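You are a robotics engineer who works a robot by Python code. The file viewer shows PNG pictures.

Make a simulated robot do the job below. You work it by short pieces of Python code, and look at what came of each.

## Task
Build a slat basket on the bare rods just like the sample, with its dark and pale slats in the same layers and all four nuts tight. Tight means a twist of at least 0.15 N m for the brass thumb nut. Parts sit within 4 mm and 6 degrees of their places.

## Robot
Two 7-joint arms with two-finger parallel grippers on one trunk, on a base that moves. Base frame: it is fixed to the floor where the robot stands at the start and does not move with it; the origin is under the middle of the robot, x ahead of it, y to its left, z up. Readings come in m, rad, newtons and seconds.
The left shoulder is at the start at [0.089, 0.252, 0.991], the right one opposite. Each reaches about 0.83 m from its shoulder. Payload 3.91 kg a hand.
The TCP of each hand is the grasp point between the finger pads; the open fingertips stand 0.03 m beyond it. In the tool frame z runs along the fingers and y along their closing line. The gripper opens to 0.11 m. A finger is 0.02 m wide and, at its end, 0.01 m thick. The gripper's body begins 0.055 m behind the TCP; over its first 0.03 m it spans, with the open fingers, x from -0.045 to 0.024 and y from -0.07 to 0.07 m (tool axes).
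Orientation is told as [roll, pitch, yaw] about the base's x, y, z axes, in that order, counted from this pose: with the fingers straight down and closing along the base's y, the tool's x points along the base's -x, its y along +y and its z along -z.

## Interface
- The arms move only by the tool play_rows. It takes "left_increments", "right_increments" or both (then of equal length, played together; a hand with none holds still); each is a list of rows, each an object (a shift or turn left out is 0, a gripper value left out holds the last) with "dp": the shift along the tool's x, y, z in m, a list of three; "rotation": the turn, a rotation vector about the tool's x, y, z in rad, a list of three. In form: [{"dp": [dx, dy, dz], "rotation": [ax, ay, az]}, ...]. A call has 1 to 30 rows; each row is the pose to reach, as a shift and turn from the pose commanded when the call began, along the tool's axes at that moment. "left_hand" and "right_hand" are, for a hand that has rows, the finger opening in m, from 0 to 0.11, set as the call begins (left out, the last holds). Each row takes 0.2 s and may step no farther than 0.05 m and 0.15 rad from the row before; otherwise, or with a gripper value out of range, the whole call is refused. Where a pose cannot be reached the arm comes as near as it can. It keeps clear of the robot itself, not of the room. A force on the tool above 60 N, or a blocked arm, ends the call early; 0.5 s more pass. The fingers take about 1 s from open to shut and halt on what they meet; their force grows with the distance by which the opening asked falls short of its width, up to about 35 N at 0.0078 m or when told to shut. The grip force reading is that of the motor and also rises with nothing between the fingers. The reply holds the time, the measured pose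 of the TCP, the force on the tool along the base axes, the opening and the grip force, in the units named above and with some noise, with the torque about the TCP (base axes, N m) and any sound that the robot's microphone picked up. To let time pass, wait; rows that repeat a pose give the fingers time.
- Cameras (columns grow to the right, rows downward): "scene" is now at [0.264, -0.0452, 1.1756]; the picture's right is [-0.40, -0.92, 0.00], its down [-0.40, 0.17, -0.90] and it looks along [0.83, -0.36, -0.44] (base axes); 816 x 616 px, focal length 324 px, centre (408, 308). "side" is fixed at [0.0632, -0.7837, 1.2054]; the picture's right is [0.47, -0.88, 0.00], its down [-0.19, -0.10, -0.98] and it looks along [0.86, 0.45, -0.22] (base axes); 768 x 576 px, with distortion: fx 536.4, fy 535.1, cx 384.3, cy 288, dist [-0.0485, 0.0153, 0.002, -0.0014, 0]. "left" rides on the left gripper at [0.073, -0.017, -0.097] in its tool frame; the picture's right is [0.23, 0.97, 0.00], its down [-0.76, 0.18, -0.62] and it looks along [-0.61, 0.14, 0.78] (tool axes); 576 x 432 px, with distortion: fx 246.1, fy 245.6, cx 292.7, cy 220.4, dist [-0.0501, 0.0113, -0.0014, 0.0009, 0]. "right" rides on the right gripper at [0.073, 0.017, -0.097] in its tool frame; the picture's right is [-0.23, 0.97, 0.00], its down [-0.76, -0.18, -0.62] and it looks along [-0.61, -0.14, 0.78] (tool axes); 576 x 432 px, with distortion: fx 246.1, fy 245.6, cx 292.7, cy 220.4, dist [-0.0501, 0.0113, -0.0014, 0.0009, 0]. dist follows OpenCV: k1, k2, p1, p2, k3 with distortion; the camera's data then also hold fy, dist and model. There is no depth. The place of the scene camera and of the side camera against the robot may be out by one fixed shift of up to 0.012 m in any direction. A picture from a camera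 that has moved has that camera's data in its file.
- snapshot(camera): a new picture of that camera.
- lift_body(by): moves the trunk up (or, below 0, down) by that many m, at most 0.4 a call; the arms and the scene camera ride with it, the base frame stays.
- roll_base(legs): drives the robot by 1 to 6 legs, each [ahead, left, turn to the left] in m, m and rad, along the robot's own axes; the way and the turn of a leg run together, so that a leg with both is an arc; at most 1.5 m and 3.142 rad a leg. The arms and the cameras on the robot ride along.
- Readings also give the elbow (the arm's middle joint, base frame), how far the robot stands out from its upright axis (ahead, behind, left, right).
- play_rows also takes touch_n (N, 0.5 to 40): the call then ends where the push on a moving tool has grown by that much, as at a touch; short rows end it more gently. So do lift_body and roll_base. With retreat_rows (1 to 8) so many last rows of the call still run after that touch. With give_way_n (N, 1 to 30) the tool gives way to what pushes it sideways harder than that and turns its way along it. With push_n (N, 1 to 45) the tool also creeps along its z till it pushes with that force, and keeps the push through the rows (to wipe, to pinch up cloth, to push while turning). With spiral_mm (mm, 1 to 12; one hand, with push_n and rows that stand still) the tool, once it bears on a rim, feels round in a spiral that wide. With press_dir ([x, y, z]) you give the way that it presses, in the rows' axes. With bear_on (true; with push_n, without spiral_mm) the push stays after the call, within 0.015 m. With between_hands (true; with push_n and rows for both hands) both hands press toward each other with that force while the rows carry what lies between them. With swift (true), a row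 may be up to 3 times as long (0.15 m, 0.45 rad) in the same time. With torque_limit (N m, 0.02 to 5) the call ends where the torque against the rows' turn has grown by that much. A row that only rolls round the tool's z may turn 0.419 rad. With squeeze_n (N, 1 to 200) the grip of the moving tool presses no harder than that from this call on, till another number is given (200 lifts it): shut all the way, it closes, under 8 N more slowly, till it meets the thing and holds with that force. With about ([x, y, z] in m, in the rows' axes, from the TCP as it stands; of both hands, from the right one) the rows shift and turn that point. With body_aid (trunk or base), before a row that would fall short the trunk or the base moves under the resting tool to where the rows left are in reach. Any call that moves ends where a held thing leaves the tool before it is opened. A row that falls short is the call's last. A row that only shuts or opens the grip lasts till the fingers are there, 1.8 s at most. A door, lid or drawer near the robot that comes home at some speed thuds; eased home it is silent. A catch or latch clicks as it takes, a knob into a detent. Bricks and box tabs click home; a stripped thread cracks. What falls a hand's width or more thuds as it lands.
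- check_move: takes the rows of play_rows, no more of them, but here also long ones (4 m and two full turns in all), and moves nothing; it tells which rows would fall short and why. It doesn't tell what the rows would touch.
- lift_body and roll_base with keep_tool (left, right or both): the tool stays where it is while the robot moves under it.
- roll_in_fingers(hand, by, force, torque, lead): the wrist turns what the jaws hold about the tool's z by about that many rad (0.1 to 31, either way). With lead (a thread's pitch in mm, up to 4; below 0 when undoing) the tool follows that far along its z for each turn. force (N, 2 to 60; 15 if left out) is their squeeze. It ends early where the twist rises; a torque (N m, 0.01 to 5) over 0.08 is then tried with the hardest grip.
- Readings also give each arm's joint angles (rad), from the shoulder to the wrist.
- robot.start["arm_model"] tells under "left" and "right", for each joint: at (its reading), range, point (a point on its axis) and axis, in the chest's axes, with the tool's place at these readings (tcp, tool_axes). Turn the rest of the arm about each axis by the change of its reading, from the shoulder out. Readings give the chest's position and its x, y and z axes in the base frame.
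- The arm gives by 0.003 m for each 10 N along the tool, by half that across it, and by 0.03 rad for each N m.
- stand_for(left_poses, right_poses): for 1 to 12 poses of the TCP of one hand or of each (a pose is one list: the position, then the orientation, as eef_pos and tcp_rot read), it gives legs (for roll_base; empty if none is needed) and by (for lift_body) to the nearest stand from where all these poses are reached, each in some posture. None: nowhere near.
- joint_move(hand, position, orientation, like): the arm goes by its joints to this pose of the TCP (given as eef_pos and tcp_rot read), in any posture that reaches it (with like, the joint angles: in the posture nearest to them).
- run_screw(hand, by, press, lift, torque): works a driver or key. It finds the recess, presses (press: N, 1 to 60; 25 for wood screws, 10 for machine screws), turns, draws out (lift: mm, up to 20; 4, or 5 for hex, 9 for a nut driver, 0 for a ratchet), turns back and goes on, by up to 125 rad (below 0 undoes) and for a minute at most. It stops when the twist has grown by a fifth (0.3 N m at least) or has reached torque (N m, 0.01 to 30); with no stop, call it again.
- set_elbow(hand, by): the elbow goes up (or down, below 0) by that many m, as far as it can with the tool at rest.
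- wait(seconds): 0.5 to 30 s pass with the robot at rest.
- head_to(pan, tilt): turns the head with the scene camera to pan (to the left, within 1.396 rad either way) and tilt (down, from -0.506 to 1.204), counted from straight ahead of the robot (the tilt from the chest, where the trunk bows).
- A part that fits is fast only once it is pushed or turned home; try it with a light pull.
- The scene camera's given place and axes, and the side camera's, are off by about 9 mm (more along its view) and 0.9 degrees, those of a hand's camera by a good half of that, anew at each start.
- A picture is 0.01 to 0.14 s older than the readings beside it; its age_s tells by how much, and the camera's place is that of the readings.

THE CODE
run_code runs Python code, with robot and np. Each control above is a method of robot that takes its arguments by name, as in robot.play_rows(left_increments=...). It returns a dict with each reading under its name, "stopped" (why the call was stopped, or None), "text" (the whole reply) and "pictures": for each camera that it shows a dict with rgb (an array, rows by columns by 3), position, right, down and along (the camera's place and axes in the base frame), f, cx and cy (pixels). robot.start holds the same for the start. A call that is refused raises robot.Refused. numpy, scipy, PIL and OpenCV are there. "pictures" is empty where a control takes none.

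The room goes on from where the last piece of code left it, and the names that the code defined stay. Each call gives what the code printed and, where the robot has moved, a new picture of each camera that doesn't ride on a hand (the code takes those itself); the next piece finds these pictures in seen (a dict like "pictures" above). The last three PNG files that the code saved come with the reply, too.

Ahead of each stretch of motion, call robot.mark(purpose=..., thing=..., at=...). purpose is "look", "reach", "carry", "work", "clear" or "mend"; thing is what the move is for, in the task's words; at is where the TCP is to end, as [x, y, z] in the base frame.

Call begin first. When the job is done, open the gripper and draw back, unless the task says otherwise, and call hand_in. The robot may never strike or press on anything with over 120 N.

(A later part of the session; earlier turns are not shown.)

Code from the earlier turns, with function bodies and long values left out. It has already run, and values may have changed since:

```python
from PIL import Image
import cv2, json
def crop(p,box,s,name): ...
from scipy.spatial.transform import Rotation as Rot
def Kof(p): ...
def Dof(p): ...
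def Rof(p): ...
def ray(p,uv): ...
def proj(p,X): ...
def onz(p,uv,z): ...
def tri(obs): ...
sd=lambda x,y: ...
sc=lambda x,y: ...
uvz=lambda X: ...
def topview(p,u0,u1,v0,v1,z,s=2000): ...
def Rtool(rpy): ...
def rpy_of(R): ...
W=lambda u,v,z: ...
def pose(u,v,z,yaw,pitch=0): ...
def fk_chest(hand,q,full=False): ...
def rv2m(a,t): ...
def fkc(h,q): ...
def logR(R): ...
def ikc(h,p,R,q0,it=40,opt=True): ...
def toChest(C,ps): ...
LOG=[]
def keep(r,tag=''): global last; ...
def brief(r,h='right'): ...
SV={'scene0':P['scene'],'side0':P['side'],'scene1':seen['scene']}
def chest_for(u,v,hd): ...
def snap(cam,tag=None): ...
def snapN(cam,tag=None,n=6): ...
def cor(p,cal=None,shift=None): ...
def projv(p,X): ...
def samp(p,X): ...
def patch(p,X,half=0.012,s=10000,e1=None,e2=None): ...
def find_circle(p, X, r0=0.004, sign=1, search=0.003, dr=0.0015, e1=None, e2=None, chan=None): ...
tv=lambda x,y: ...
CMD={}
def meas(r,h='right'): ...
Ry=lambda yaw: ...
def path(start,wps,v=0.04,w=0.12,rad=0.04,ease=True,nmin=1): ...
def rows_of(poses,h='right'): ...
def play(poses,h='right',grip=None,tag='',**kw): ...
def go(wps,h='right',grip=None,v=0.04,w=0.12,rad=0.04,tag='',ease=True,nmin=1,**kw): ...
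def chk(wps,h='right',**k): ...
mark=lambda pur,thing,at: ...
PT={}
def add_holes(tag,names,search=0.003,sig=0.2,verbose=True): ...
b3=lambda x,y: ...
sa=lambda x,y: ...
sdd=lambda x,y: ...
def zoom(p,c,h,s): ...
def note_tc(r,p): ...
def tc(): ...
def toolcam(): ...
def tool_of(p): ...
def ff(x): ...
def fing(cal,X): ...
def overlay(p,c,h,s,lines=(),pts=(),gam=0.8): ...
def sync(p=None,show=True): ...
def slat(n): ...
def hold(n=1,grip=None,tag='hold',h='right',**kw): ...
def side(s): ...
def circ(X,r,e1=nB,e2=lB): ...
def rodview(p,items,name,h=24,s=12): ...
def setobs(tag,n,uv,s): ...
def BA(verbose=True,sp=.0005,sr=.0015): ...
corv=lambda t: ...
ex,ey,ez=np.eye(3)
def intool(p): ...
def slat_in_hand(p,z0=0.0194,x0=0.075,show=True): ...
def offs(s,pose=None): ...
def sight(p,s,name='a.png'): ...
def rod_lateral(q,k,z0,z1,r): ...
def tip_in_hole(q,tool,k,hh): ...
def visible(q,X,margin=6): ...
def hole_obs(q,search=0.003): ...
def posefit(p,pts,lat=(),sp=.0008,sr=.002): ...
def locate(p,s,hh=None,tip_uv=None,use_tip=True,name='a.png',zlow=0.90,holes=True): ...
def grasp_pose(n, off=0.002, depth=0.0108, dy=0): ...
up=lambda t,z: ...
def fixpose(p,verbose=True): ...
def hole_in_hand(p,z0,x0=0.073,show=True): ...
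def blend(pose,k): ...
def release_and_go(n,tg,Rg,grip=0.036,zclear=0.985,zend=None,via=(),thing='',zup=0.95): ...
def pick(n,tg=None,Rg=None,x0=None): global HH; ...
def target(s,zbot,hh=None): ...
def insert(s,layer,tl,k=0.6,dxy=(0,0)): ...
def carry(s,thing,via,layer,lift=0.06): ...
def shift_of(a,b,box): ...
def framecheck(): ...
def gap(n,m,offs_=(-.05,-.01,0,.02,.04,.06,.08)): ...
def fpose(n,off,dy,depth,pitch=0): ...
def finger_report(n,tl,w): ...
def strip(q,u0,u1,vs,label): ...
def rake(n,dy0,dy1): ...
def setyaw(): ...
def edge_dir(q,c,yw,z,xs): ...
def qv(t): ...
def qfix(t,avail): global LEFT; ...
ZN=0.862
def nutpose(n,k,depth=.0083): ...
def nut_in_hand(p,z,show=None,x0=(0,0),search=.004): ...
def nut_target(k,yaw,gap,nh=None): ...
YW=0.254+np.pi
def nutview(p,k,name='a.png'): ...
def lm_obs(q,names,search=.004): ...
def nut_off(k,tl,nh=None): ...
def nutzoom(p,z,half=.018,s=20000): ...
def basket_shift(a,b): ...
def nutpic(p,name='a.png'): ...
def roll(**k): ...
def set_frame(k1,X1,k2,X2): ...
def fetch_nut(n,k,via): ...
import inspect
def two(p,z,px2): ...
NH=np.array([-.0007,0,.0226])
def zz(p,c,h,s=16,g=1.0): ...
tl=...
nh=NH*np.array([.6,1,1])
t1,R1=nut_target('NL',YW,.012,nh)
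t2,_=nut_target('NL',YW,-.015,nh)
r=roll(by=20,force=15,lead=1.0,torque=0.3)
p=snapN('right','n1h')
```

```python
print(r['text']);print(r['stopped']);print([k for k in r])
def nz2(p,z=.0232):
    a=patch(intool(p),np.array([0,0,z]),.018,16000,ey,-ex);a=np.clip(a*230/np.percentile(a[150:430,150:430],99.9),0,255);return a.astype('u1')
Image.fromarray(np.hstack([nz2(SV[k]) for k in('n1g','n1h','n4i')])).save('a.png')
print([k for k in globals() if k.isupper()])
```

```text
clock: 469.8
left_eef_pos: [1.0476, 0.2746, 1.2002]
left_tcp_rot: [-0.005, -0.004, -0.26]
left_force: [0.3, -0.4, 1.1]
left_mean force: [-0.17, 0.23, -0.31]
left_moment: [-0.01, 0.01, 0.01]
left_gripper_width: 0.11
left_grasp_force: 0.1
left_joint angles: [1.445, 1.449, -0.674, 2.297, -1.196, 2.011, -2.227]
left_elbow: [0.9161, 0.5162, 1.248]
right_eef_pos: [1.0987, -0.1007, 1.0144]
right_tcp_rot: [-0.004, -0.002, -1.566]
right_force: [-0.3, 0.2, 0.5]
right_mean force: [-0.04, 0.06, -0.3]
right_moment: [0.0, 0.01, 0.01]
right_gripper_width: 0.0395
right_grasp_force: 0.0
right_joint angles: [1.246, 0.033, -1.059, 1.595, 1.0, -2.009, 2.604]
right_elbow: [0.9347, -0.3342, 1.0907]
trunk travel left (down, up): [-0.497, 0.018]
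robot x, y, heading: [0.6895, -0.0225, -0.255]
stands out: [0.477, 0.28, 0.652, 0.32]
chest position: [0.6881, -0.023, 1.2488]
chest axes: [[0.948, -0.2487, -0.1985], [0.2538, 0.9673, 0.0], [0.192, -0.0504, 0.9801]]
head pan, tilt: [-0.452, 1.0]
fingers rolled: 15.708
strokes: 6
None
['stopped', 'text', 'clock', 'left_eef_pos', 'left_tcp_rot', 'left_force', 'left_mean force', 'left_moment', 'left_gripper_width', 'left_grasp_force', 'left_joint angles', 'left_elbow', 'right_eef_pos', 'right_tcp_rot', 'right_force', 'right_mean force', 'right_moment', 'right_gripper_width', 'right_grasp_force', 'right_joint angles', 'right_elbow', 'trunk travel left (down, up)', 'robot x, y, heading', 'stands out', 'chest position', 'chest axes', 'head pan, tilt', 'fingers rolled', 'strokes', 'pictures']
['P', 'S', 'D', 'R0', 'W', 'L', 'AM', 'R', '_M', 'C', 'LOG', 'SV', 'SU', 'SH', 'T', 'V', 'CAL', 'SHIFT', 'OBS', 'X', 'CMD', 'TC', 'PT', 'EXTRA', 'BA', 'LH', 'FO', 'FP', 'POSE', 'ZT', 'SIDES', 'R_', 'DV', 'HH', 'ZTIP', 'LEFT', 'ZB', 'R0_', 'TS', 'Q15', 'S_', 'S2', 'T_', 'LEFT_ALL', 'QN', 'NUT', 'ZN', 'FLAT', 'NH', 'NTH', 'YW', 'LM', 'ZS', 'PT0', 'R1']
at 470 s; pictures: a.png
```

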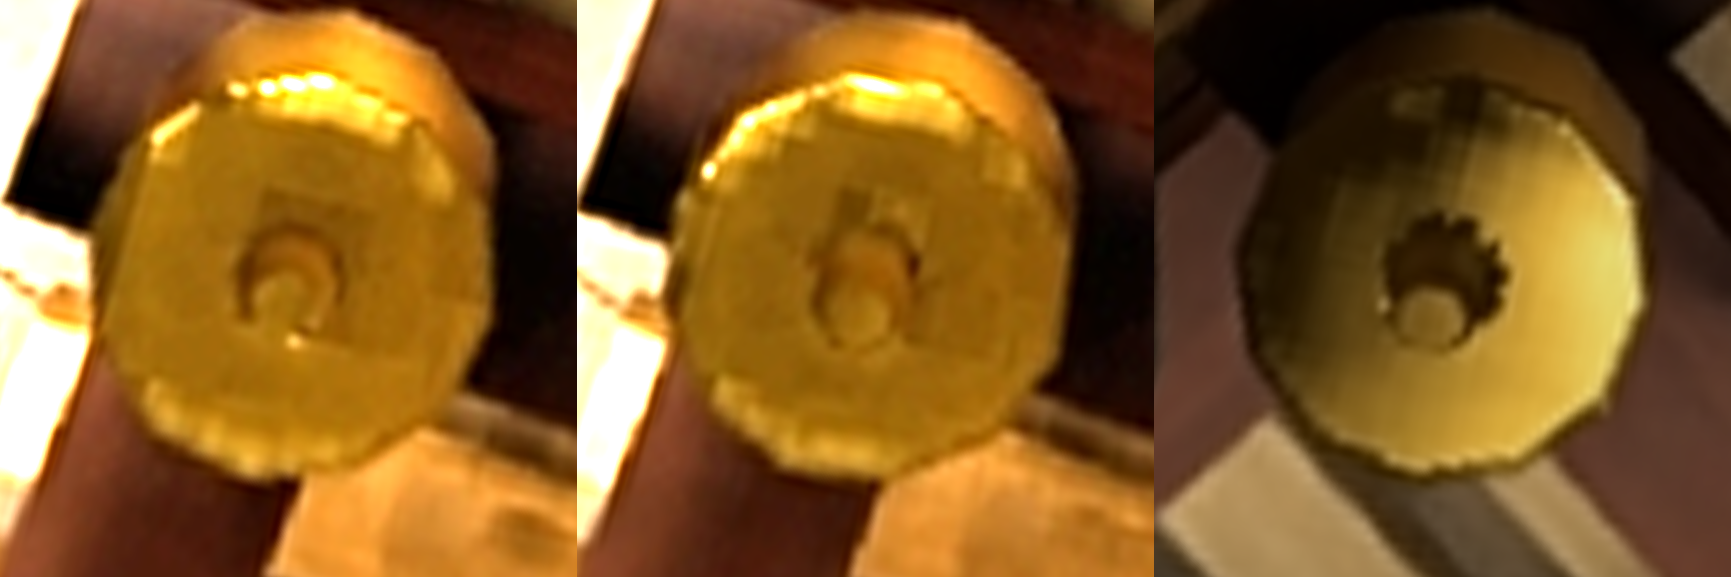

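```python
mark('work','brass thumb nut',up(CMD['right'][0],1.0135))
r=roll(by=8,force=15,lead=0.8,torque=0.3)
p=snapN('right','n1i')
Image.fromarray(np.hstack([nz2(SV[k]) for k in('n1h','n1i','n4i')])).save('a.png');print(r['stopped'])
```

```text
clock: 508.7
right_eef_pos: [1.1021, -0.0997, 1.0147]
right_tcp_rot: [-0.007, 0.002, -0.146]
right_force: [-1.0, 0.5, 0.5]
right_mean force: [0.11, 0.0, 0.08]
right_moment: [0.02, 0.0, -0.01]
right_gripper_width: 0.0373
right_grasp_force: 0.1
right_joint angles: [1.248, 0.028, -1.061, 1.587, 0.997, -2.011, 1.178]
right_elbow: [0.9307, -0.33, 1.0912]
fingers rolled: 7.994
strokes: 4
fingertips over slat mm 6.3 [0.977  0.5196 1.0147]
None
at 509 s; pictures: scene, side, a.png
```

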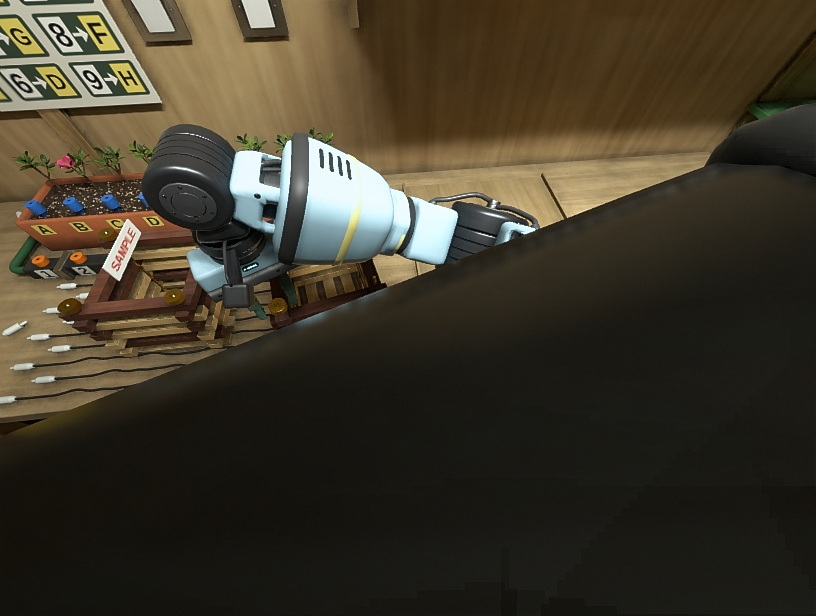

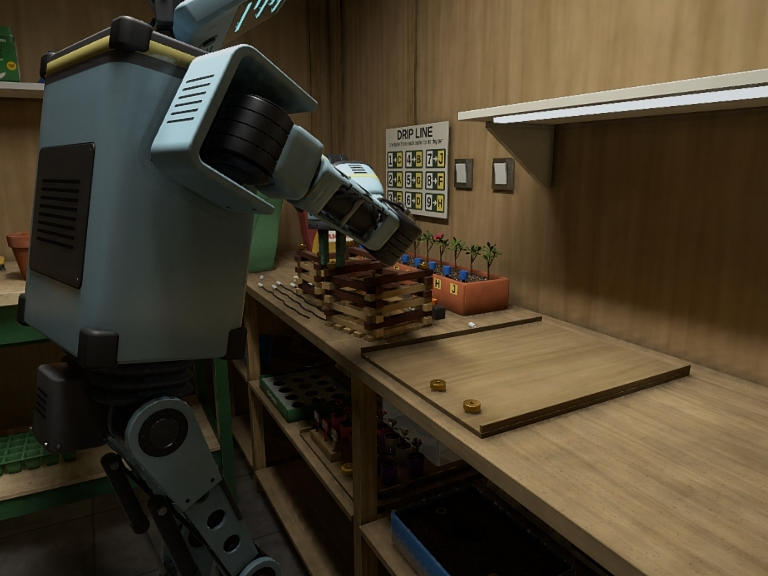

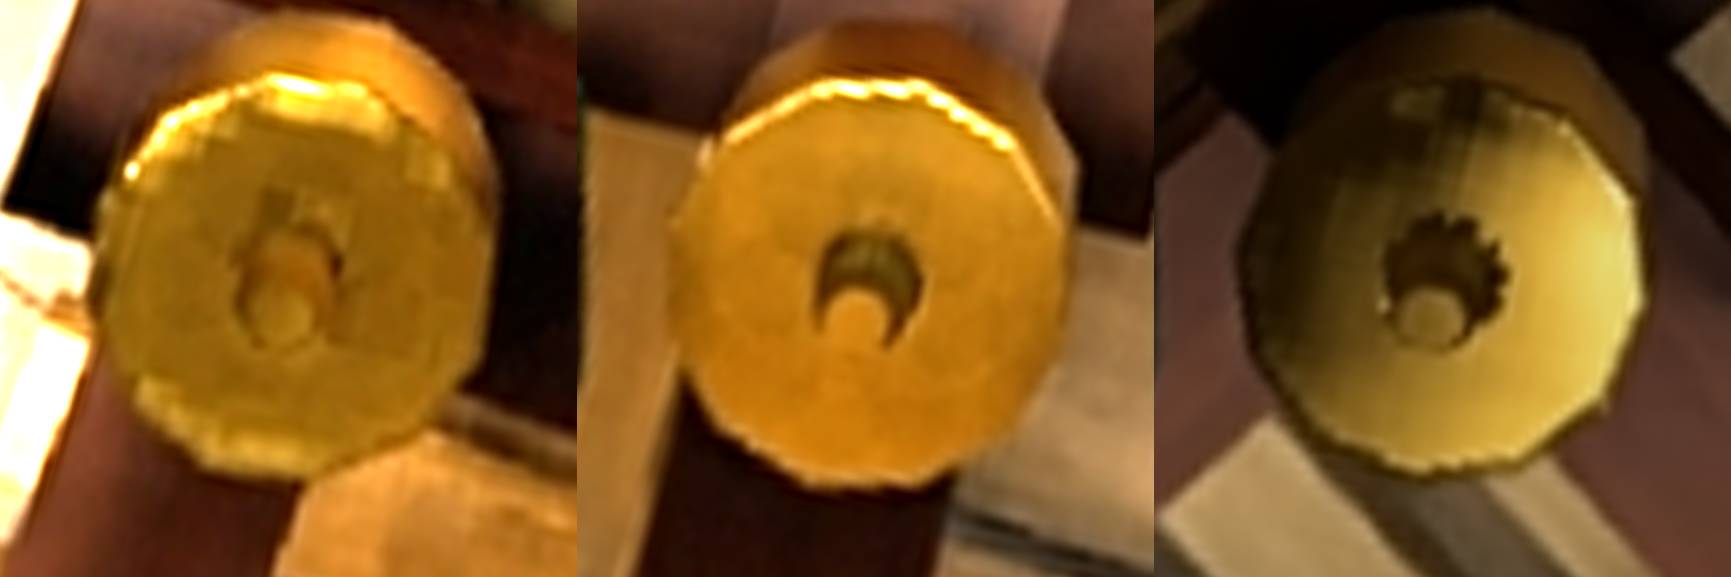

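```python
print(type(LOG),len(LOG),type(LOG[-1]))
for e in LOG:
    try:
        tag,rr=e[0],e[1]
    except Exception:
        tag,rr=e.get('tag'),e
    if isinstance(tag,dict):tag,rr=rr,tag
    if tag=='roll':
        print({k:v for k,v in rr.items() if k in('clock','stopped','right_eef_pos','right_tcp_rot','right_gripper_width','fingers rolled','strokes','right_moment','sound')},[l for l in rr.get('text','').split('\n')[-4:]])
Image.fromarray(p['rgb']).resize((1152,864),Image.BICUBIC).save('a.png')
nutview(p,'NL','b.png')
```

```text
<class 'list'> 118 <class 'tuple'>
{'stopped': None, 'clock': 269.2, 'right_eef_pos': [1.1865, -0.294, 1.0153], 'right_tcp_rot': [-0.006, -0.005, -1.896], 'right_moment': [0.01, 0.02, 0.03], 'right_gripper_width': 0.0393, 'fingers rolled': 20.42, 'strokes': 7} ['chest axes: [[0.8935, -0.2344, -0.3829], [0.2538, 0.9673, 0.0], [0.3704, -0.0972, 0.9238]]', 'head pan, tilt: [-0.452, 1.0]', 'fingers rolled: 20.42', 'strokes: 7']
{'stopped': None, 'clock': 305.6, 'right_eef_pos': [1.1862, -0.2943, 1.0128], 'right_tcp_rot': [-0.008, 0.003, -1.473], 'right_moment': [0.01, 0.01, -0.03], 'right_gripper_width': 0.0392, 'fingers rolled': 9.006, 'strokes': 4} ['chest axes: [[0.8935, -0.2344, -0.3829], [0.2538, 0.9673, 0.0], [0.3704, -0.0972, 0.9238]]', 'head pan, tilt: [-0.452, 1.0]', 'fingers rolled: 9.006', 'strokes: 4']
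{'stopped': 'it turns too hard, or the strokes slip, at about 0.50 N m', 'clock': 337.1, 'right_eef_pos': [1.1846, -0.2949, 1.0136], 'right_tcp_rot': [0.003, -0.016, 2.05], 'right_moment': [-0.01, -0.05, -0.04], 'right_gripper_width': 0.0381, 'fingers rolled': 0.663, 'strokes': 4} ['head pan, tilt: [-0.452, 1.0]', 'fingers rolled: 0.663', 'strokes: 4', 'stopped: it turns too hard, or the strokes slip, at about 0.50 N m']
{'stopped': None, 'clock': 407.2, 'right_eef_pos': [1.0991, -0.1017, 1.0151], 'right_tcp_rot': [0.001, -0.003, -1.559], 'right_moment': [0.01, -0.02, 0.01], 'right_gripper_width': 0.039, 'fingers rolled': 20.071, 'strokes': 7} ['chest axes: [[0.9479, -0.2487, -0.1989], [0.2538, 0.9673, 0.0], [0.1923, -0.0505, 0.98]]', 'head pan, tilt: [-0.452, 1.0]', 'fingers rolled: 20.071', 'strokes: 7']
{'stopped': None, 'clock': 469.8, 'right_eef_pos': [1.0987, -0.1007, 1.0144], 'right_tcp_rot': [-0.004, -0.002, -1.566], 'right_moment': [0.0, 0.01, 0.01], 'right_gripper_width': 0.0395, 'fingers rolled': 15.708, 'strokes': 6} ['chest axes: [[0.948, -0.2487, -0.1985], [0.2538, 0.9673, 0.0], [0.192, -0.0504, 0.9801]]', 'head pan, tilt: [-0.452, 1.0]', 'fingers rolled: 15.708', 'strokes: 6']
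{'stopped': None, 'clock': 508.7, 'right_eef_pos': [1.1021, -0.0997, 1.0147], 'right_tcp_rot': [-0.007, 0.002, -0.146], 'right_moment': [0.02, 0.0, -0.01], 'right_gripper_width': 0.0373, 'fingers rolled': 7.994, 'strokes': 4} ['chest axes: [[0.948, -0.2487, -0.1984], [0.2538, 0.9673, 0.0], [0.1919, -0.0503, 0.9801]]', 'head pan, tilt: [-0.452, 1.0]', 'fingers rolled: 7.994', 'strokes: 4']
(256, 153)
at 509 s; pictures: a.png, b.png
```

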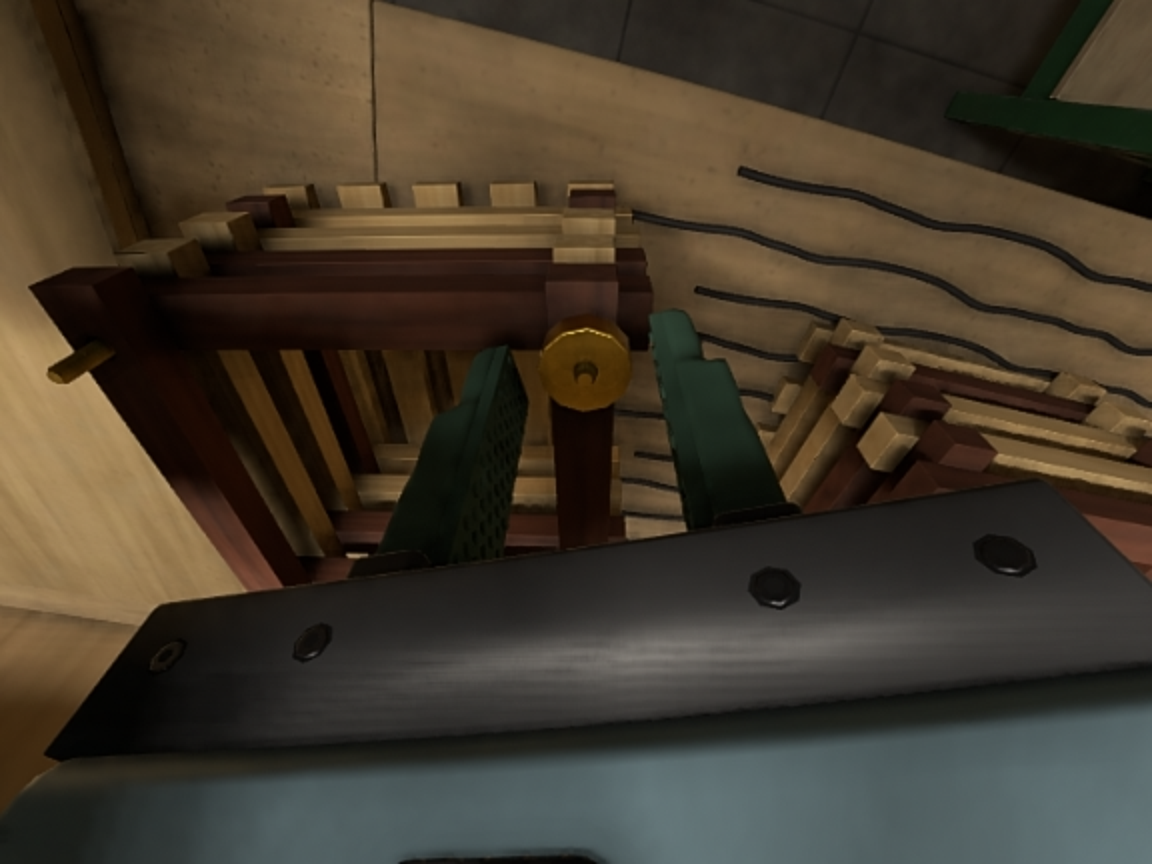

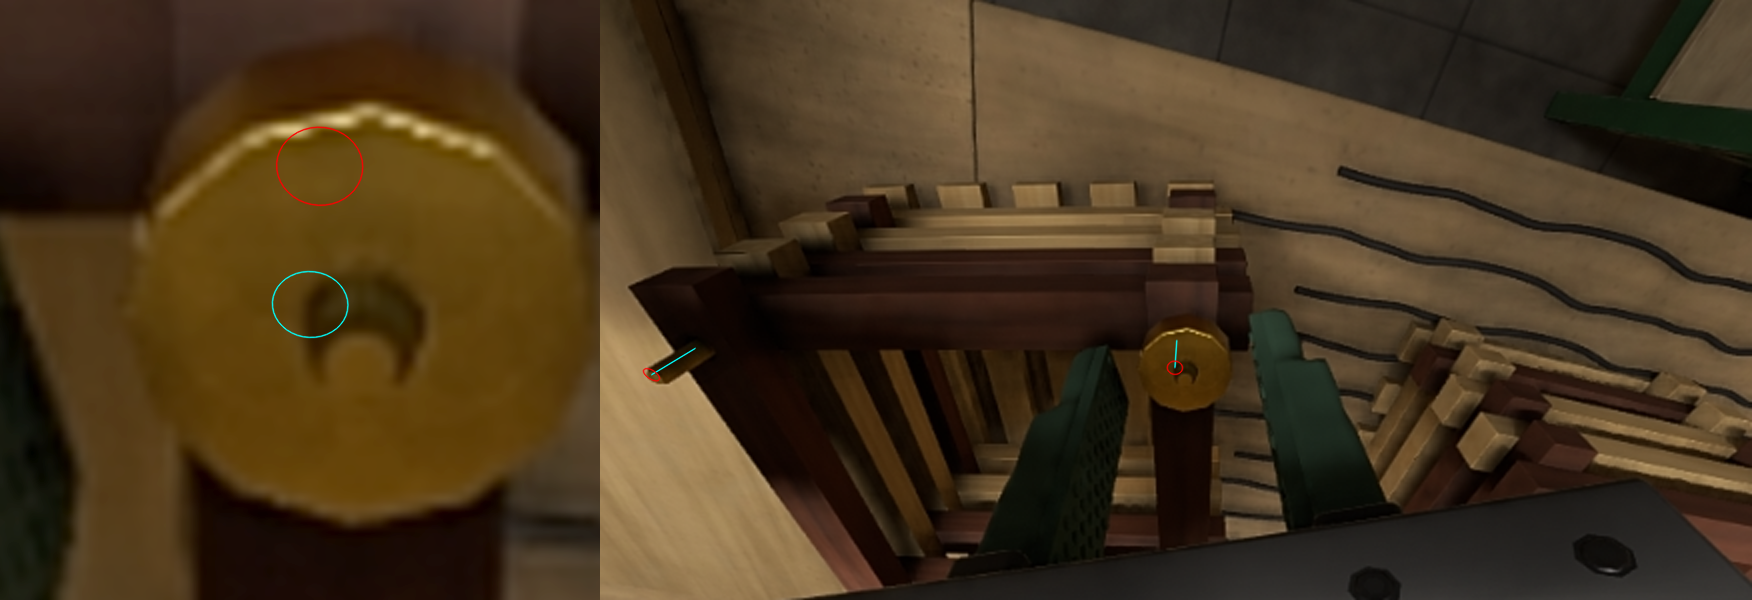

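```python
mark('work','brass thumb nut',CMD['right'][0])
r=hold(1,grip=0.0,tag='grip hard')
pa=snapN('right','n1j')
def twist(total,step,lim,tag='twist'):
    n=int(round(total/step));c=CMD['right']
    poses=[(c[0],c[1]@Rot.from_euler('z',step*(i+1)).as_matrix()) for i in range(n)]
    r=play(poses,torque_limit=lim,tag=tag);m=meas(r)
    print('turned',Rot.from_matrix(c[1].T@m[1]).as_rotvec().round(3),'q7',r['right_joint angles'][6]);return r
print(r['right_joint angles'])
r=twist(.45,.015,.25)
pb=snapN('right','n1k')
Image.fromarray(np.hstack([cv2.resize(x['rgb'][:330,60:520],None,fx=2,fy=2,interpolation=cv2.INTER_CUBIC) for x in(pa,pb)])).save('a.png')
```

```text
[grip hard] t=509.3 stop=None uvz=[0.977  0.5197 1.0147] err=[-0.1  0.1  0. ] rerr=[0. 1. 3.] F=[0.5, 0.5, 0.0] M=[0.03, -0.04, 0.03] w=0.0239 g=35.5 
[1.248, 0.028, -1.061, 1.588, 0.997, -2.009, 1.178]
[twist] t=510.4 stop=stopped in row 3 (right hand): the torque grew by the amount asked; the commanded pose is now the measured one uvz=[0.9768 0.5196 1.0132] err=[-0.2 -0.  -1.5] rerr=[  1.  -0. 435.] F=[2.7, 1.0, -0.2] M=[-0.03, -0.07, 0.08] w=0.0238 g=34.9 
turned [-0.001 -0.003  0.015] q7 1.211
at 510 s; pictures: scene, side, a.png
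```

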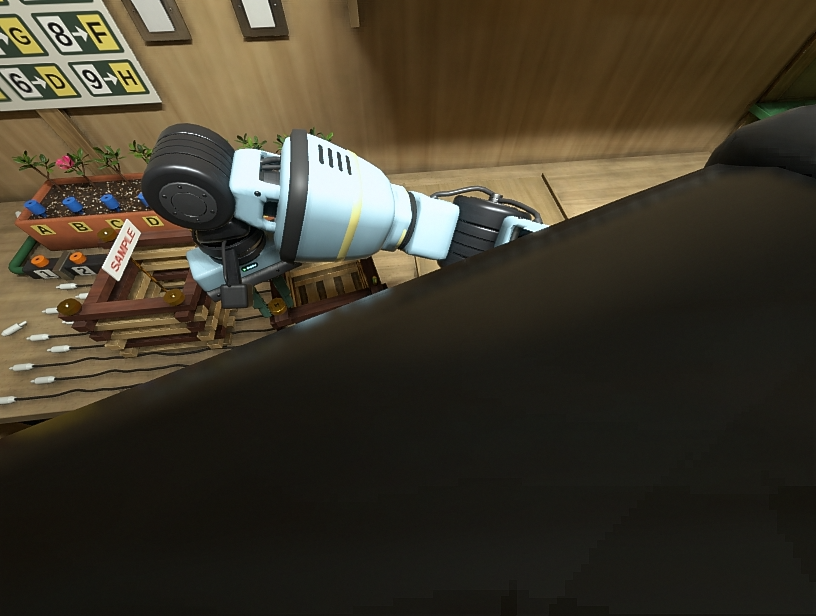

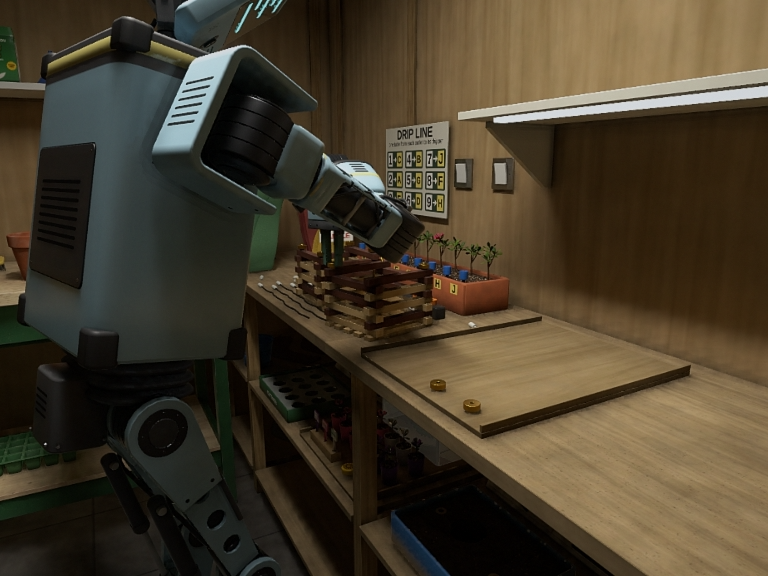

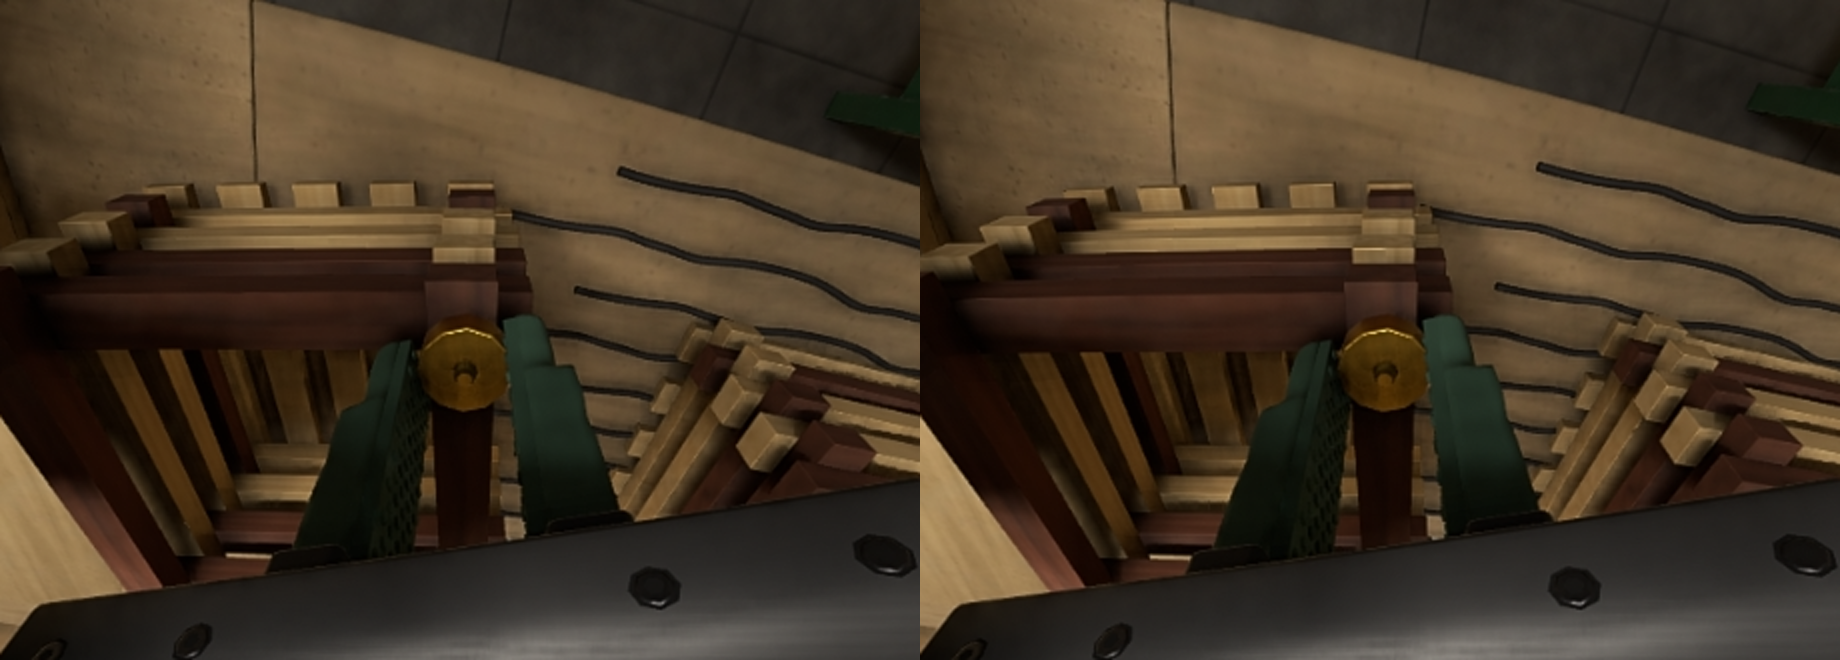

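```python
c=CMD['right'];q70=last['right_joint angles'][6]
Rt_=c[1]@Rot.from_euler('z',.018).as_matrix()
r=play([(c[0],c[1]@Rot.from_euler('z',.009).as_matrix()),(c[0],Rt_),(c[0],Rt_)],tag='steady twist')
print(r['right_joint angles'],q70,r.get('right_mean force'))
pc=snapN('right','n1l')
Image.fromarray(np.hstack([nz2(x) for x in(pa,pb,pc)])).save('a.png')
```

```text
[steady twist] t=511.0 stop=None uvz=[0.9764 0.5193 1.0132] err=[-0.4 -0.3  0. ] rerr=[ 3. -0. 12.] F=[2.4, 1.7, 1.3] M=[-0.02, -0.02, 0.29] w=0.0238 g=35.0 
[1.304, 0.058, -1.129, 1.59, 1.072, -1.95, 1.241] 1.211 None
at 511 s; pictures: scene, side, a.png
```

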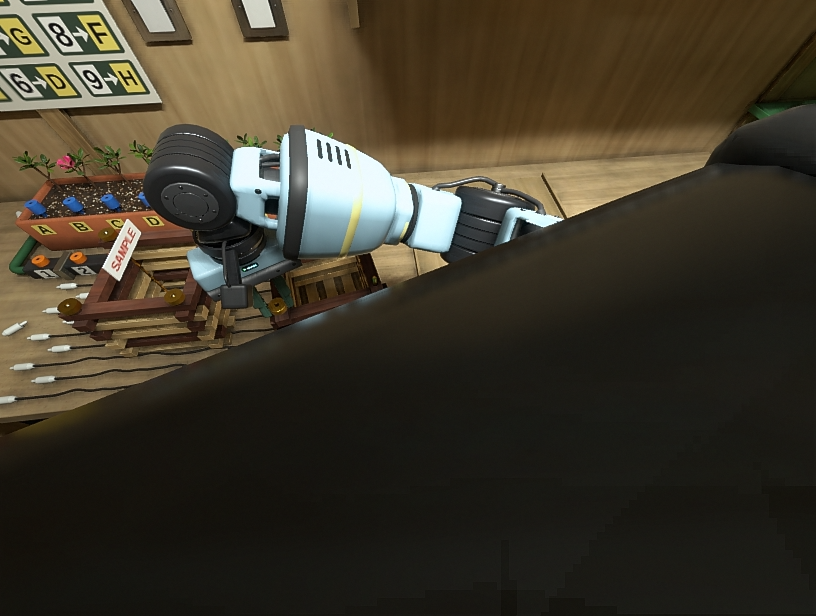

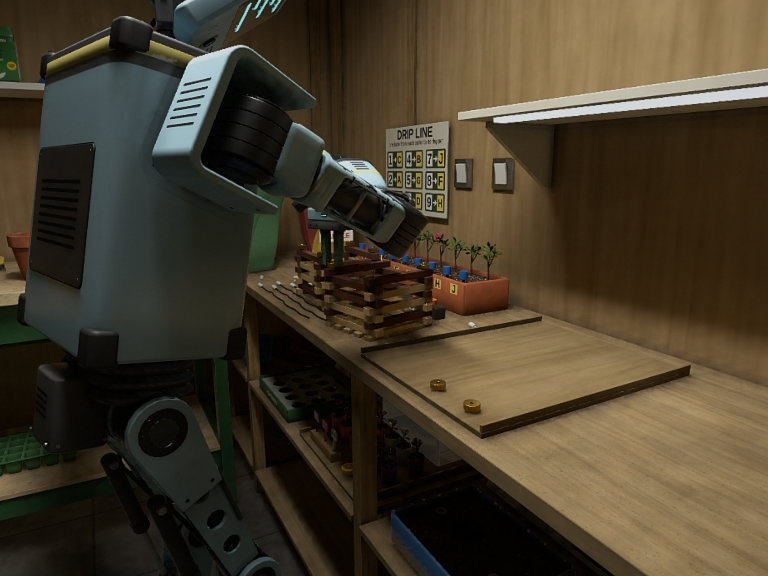

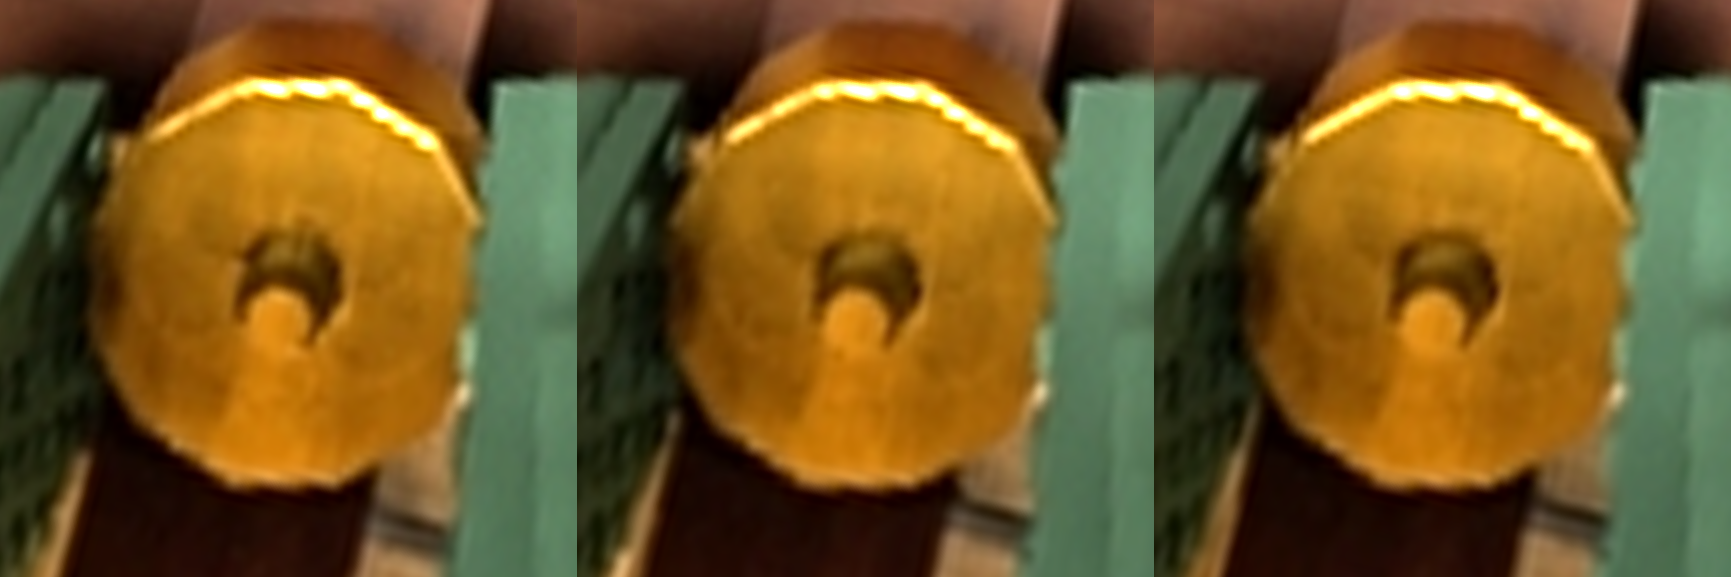

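```python
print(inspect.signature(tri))
ps=cor(snapN('scene','s510'));pd=cor(snapN('side','d510'))
for a,b in(((130,220),(353,231)),((140,229),(353,241)),((102,273),(320,231))):
    try:
        X=tri([(ps,np.array(a,float)),(pd,np.array(b,float))]);print(X if isinstance(X,tuple) else uvz(X))
    except Exception as e:print(e)
for z in(1.0,1.03,1.06):print(z,[uvz(onz(ps,np.array(a,float),z)) for a in((130,220),(140,229),(102,273),(115,282))],[uvz(onz(pd,np.array(a,float),z)) for a in((353,231),(320,231))])
c=CMD['right']
tg,Rg=nutpose('n2',3,.0086)
wp=[(up(c[0],1.057),c[1],.02),(W(1.0,.28,1.057),Ry(1.1),.06),(W(.985,.11,.965),Ry(1.7),.05),(up(tg,.915),Rg,.015),(tg,Rg)]
chk(wp,w=.14)
```

```text
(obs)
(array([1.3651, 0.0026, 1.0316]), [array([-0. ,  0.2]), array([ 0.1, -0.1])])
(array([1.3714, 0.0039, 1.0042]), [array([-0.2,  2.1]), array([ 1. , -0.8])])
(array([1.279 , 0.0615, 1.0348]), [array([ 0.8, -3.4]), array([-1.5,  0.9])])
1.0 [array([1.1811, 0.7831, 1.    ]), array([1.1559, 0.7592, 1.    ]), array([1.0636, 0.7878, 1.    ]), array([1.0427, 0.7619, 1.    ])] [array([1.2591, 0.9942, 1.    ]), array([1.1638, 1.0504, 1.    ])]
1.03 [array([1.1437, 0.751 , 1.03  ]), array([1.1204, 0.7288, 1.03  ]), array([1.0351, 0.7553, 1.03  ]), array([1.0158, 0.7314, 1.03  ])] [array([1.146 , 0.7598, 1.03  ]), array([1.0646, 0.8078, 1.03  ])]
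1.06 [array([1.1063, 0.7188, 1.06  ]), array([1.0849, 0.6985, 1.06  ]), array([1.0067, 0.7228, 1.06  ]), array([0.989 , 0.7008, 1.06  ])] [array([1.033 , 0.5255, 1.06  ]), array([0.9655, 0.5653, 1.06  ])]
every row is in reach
at 511 s; pictures: scene, side
```

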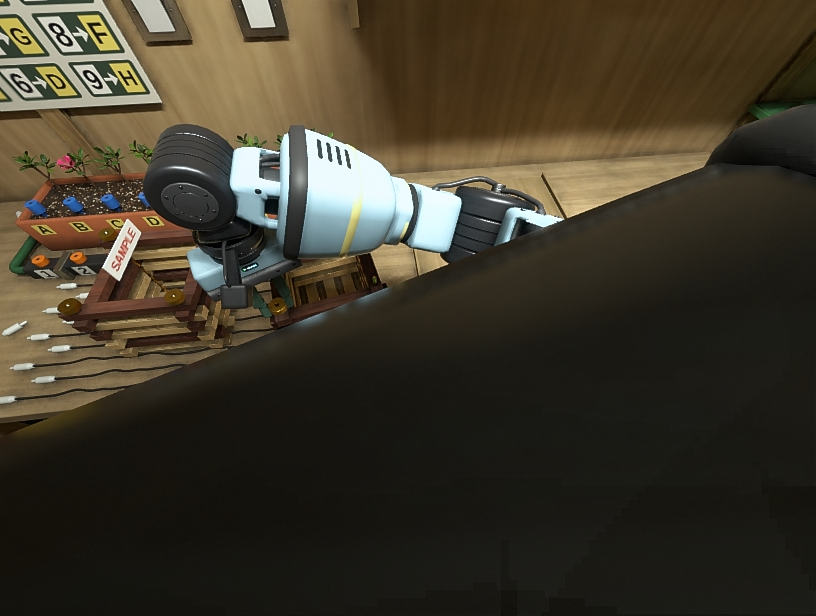

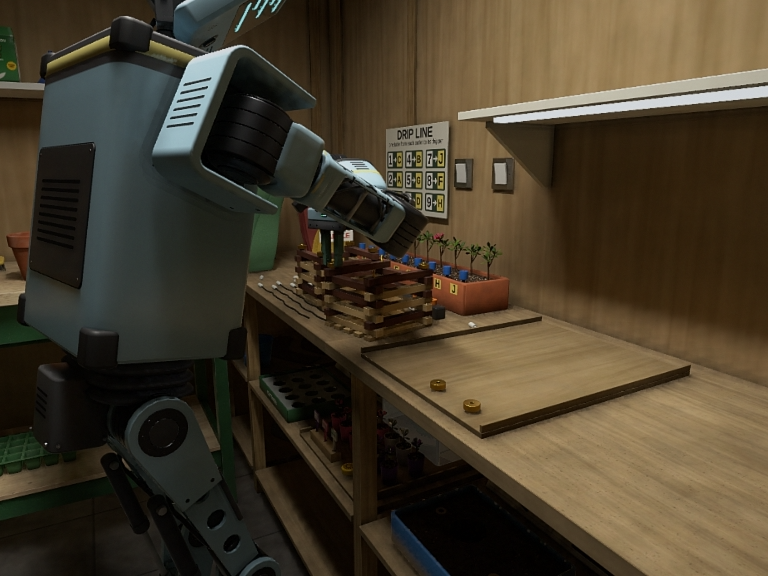

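```python
mark('clear','brass thumb nut',up(c[0],1.03))
r=play([(c[0],c[1]@Rot.from_euler('z',-.008).as_matrix())],grip=0.040,tag='let go')
assert r['right_gripper_width']>.033
c=CMD['right'];wp[0]=(up(c[0],1.057),c[1],.02)
mark('reach','brass thumb nut',tg)
r=go(wp,w=.14,tag='to n2');brief(r)
def nutfix(tag,x0=(0,0)):
    p=snapN('right',tag);q=intool(p)
    zs=[last['right_eef_pos'][2],tool_of(p)[0][2],CMD['right'][0][2]];z=np.mean(zs[:2])-ZN;print(zs,z)
    for sg,r0,dr,se in((1,.0034,.0012,.004),(-1,.0034,.0012,.004),(-1,.0123,.002,.004)):
        X,rad,ql=find_circle(q,np.array([x0[0],x0[1],z]),r0=r0,sign=sg,search=se,dr=dr,e1=ex,e2=ey,chan=lambda im:im[...,0]);print(sg,(X*1e3).round(2),round(rad,2),round(ql,2))
    Image.fromarray(np.hstack([nutzoom(p,z,s=16600)[:590],cv2.resize(p['rgb'][:300],None,fx=2,fy=2,interpolation=cv2.INTER_CUBIC)[:590]])).save('a.png');return p,z
p,z=nutfix('n2a')
```

```text
[let go] t=511.6 stop=None uvz=[0.9764 0.5198 1.014 ] err=[-0.4  0.2  0.8] rerr=[ 3. -0.  4.] F=[0.4, 0.0, -0.5] M=[0.0, 0.01, 0.02] w=0.0399 g=0.0 
[to n2] t=515.2 stop=None uvz=[0.9569 0.0603 0.8836] err=[-2.  -0.3  0.2] rerr=[ 1. -0.  1.] F=[-0.1, 0.0, 0.0] M=[0.0, 0.03, -0.01] w=0.0399 g=0.1 
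t 515.2 stop: None | uvz [0.9569 0.0603 0.8836] rot [ 0.    -0.001  1.255] F [-0.1, 0.0, 0.0] M [0.0, 0.03, -0.01] w 0.0399 0.1 q [1.161, 1.529, -1.588, 2.267, 1.122, -1.122, -0.67]
[0.8836, np.float64(0.8834223082283644), np.float64(0.8834)] 0.02151115411418225
1 [-0.17  3.78 21.51] 3.3 0.23
-1 [ 0.19 -2.72 21.51] 3.45 0.04
-1 [ 0.76 -2.77 21.51] 12.29 0.23
at 515 s; pictures: scene, side, a.png
```

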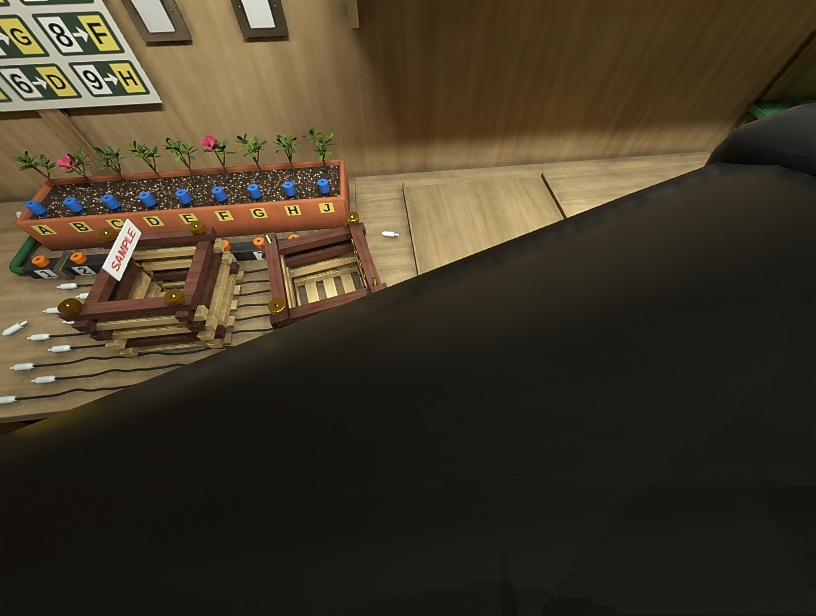

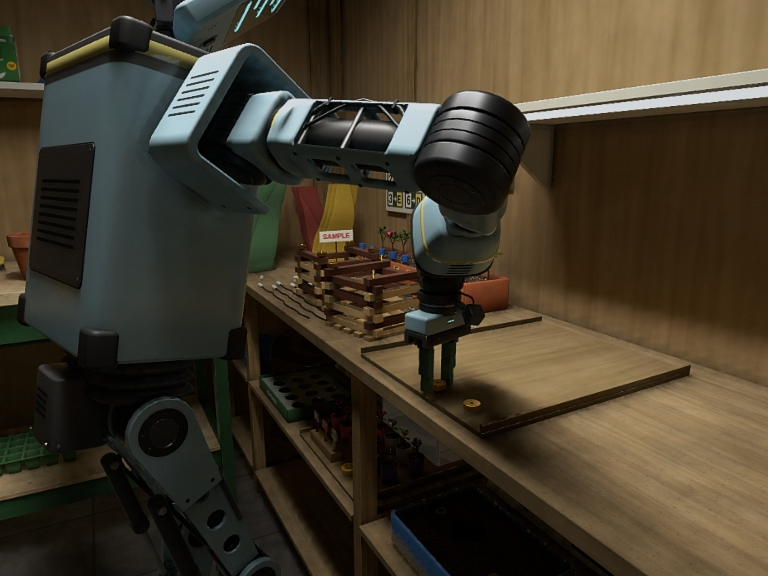

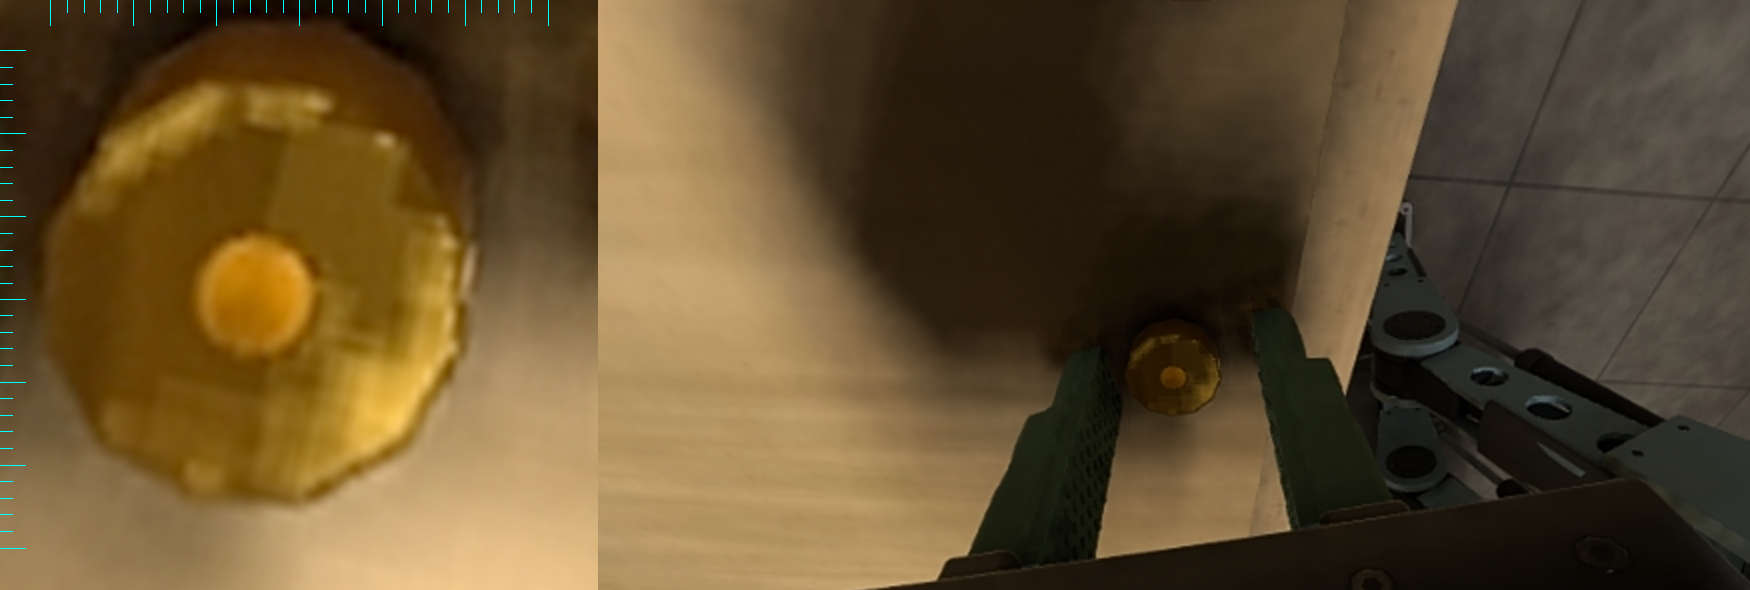

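```python
r=hold(1,grip=0.0,tag='grip n2')
p,z=nutfix('n2b')
ps=snapN('scene','s516',10);qs=cor(ps)
for k in('NL','NR','FL','FR'):print(k,projv(qs,PT['t'+k]))
Image.fromarray(np.hstack([zz(ps,c_,15,14,1.5) for c_ in((277,306),(376,279),(268,239),(352,217))])).save('b.png')
```

```text
[grip n2] t=515.8 stop=None uvz=[0.9568 0.0604 0.8837] err=[-2.1 -0.3  0.3] rerr=[ 1. -0.  3.] F=[-0.5, -0.2, 0.1] M=[0.0, 0.03, 0.0] w=0.0235 g=35.3 
[0.8837, np.float64(0.8835215869125015), np.float64(0.8834)] 0.02161079345625072
1 [-1.43  3.38 21.61] 3.43 0.46
-1 [ 0.07  0.01 21.61] 3.45 0.03
-1 [ 0.7  -0.01 21.61] 12.22 0.35
NL [278.3523 304.1849]
NR [375.8525 276.4257]
FL [265.6662 235.0237]
FR [351.1418 214.2084]
origin 262 291 scale 14 : px = x0 + X/s - .5
origin 361 264 scale 14 : px = x0 + X/s - .5
origin 253 224 scale 14 : px = x0 + X/s - .5
origin 337 202 scale 14 : px = x0 + X/s - .5
at 516 s; pictures: scene, side, a.png, b.png
```

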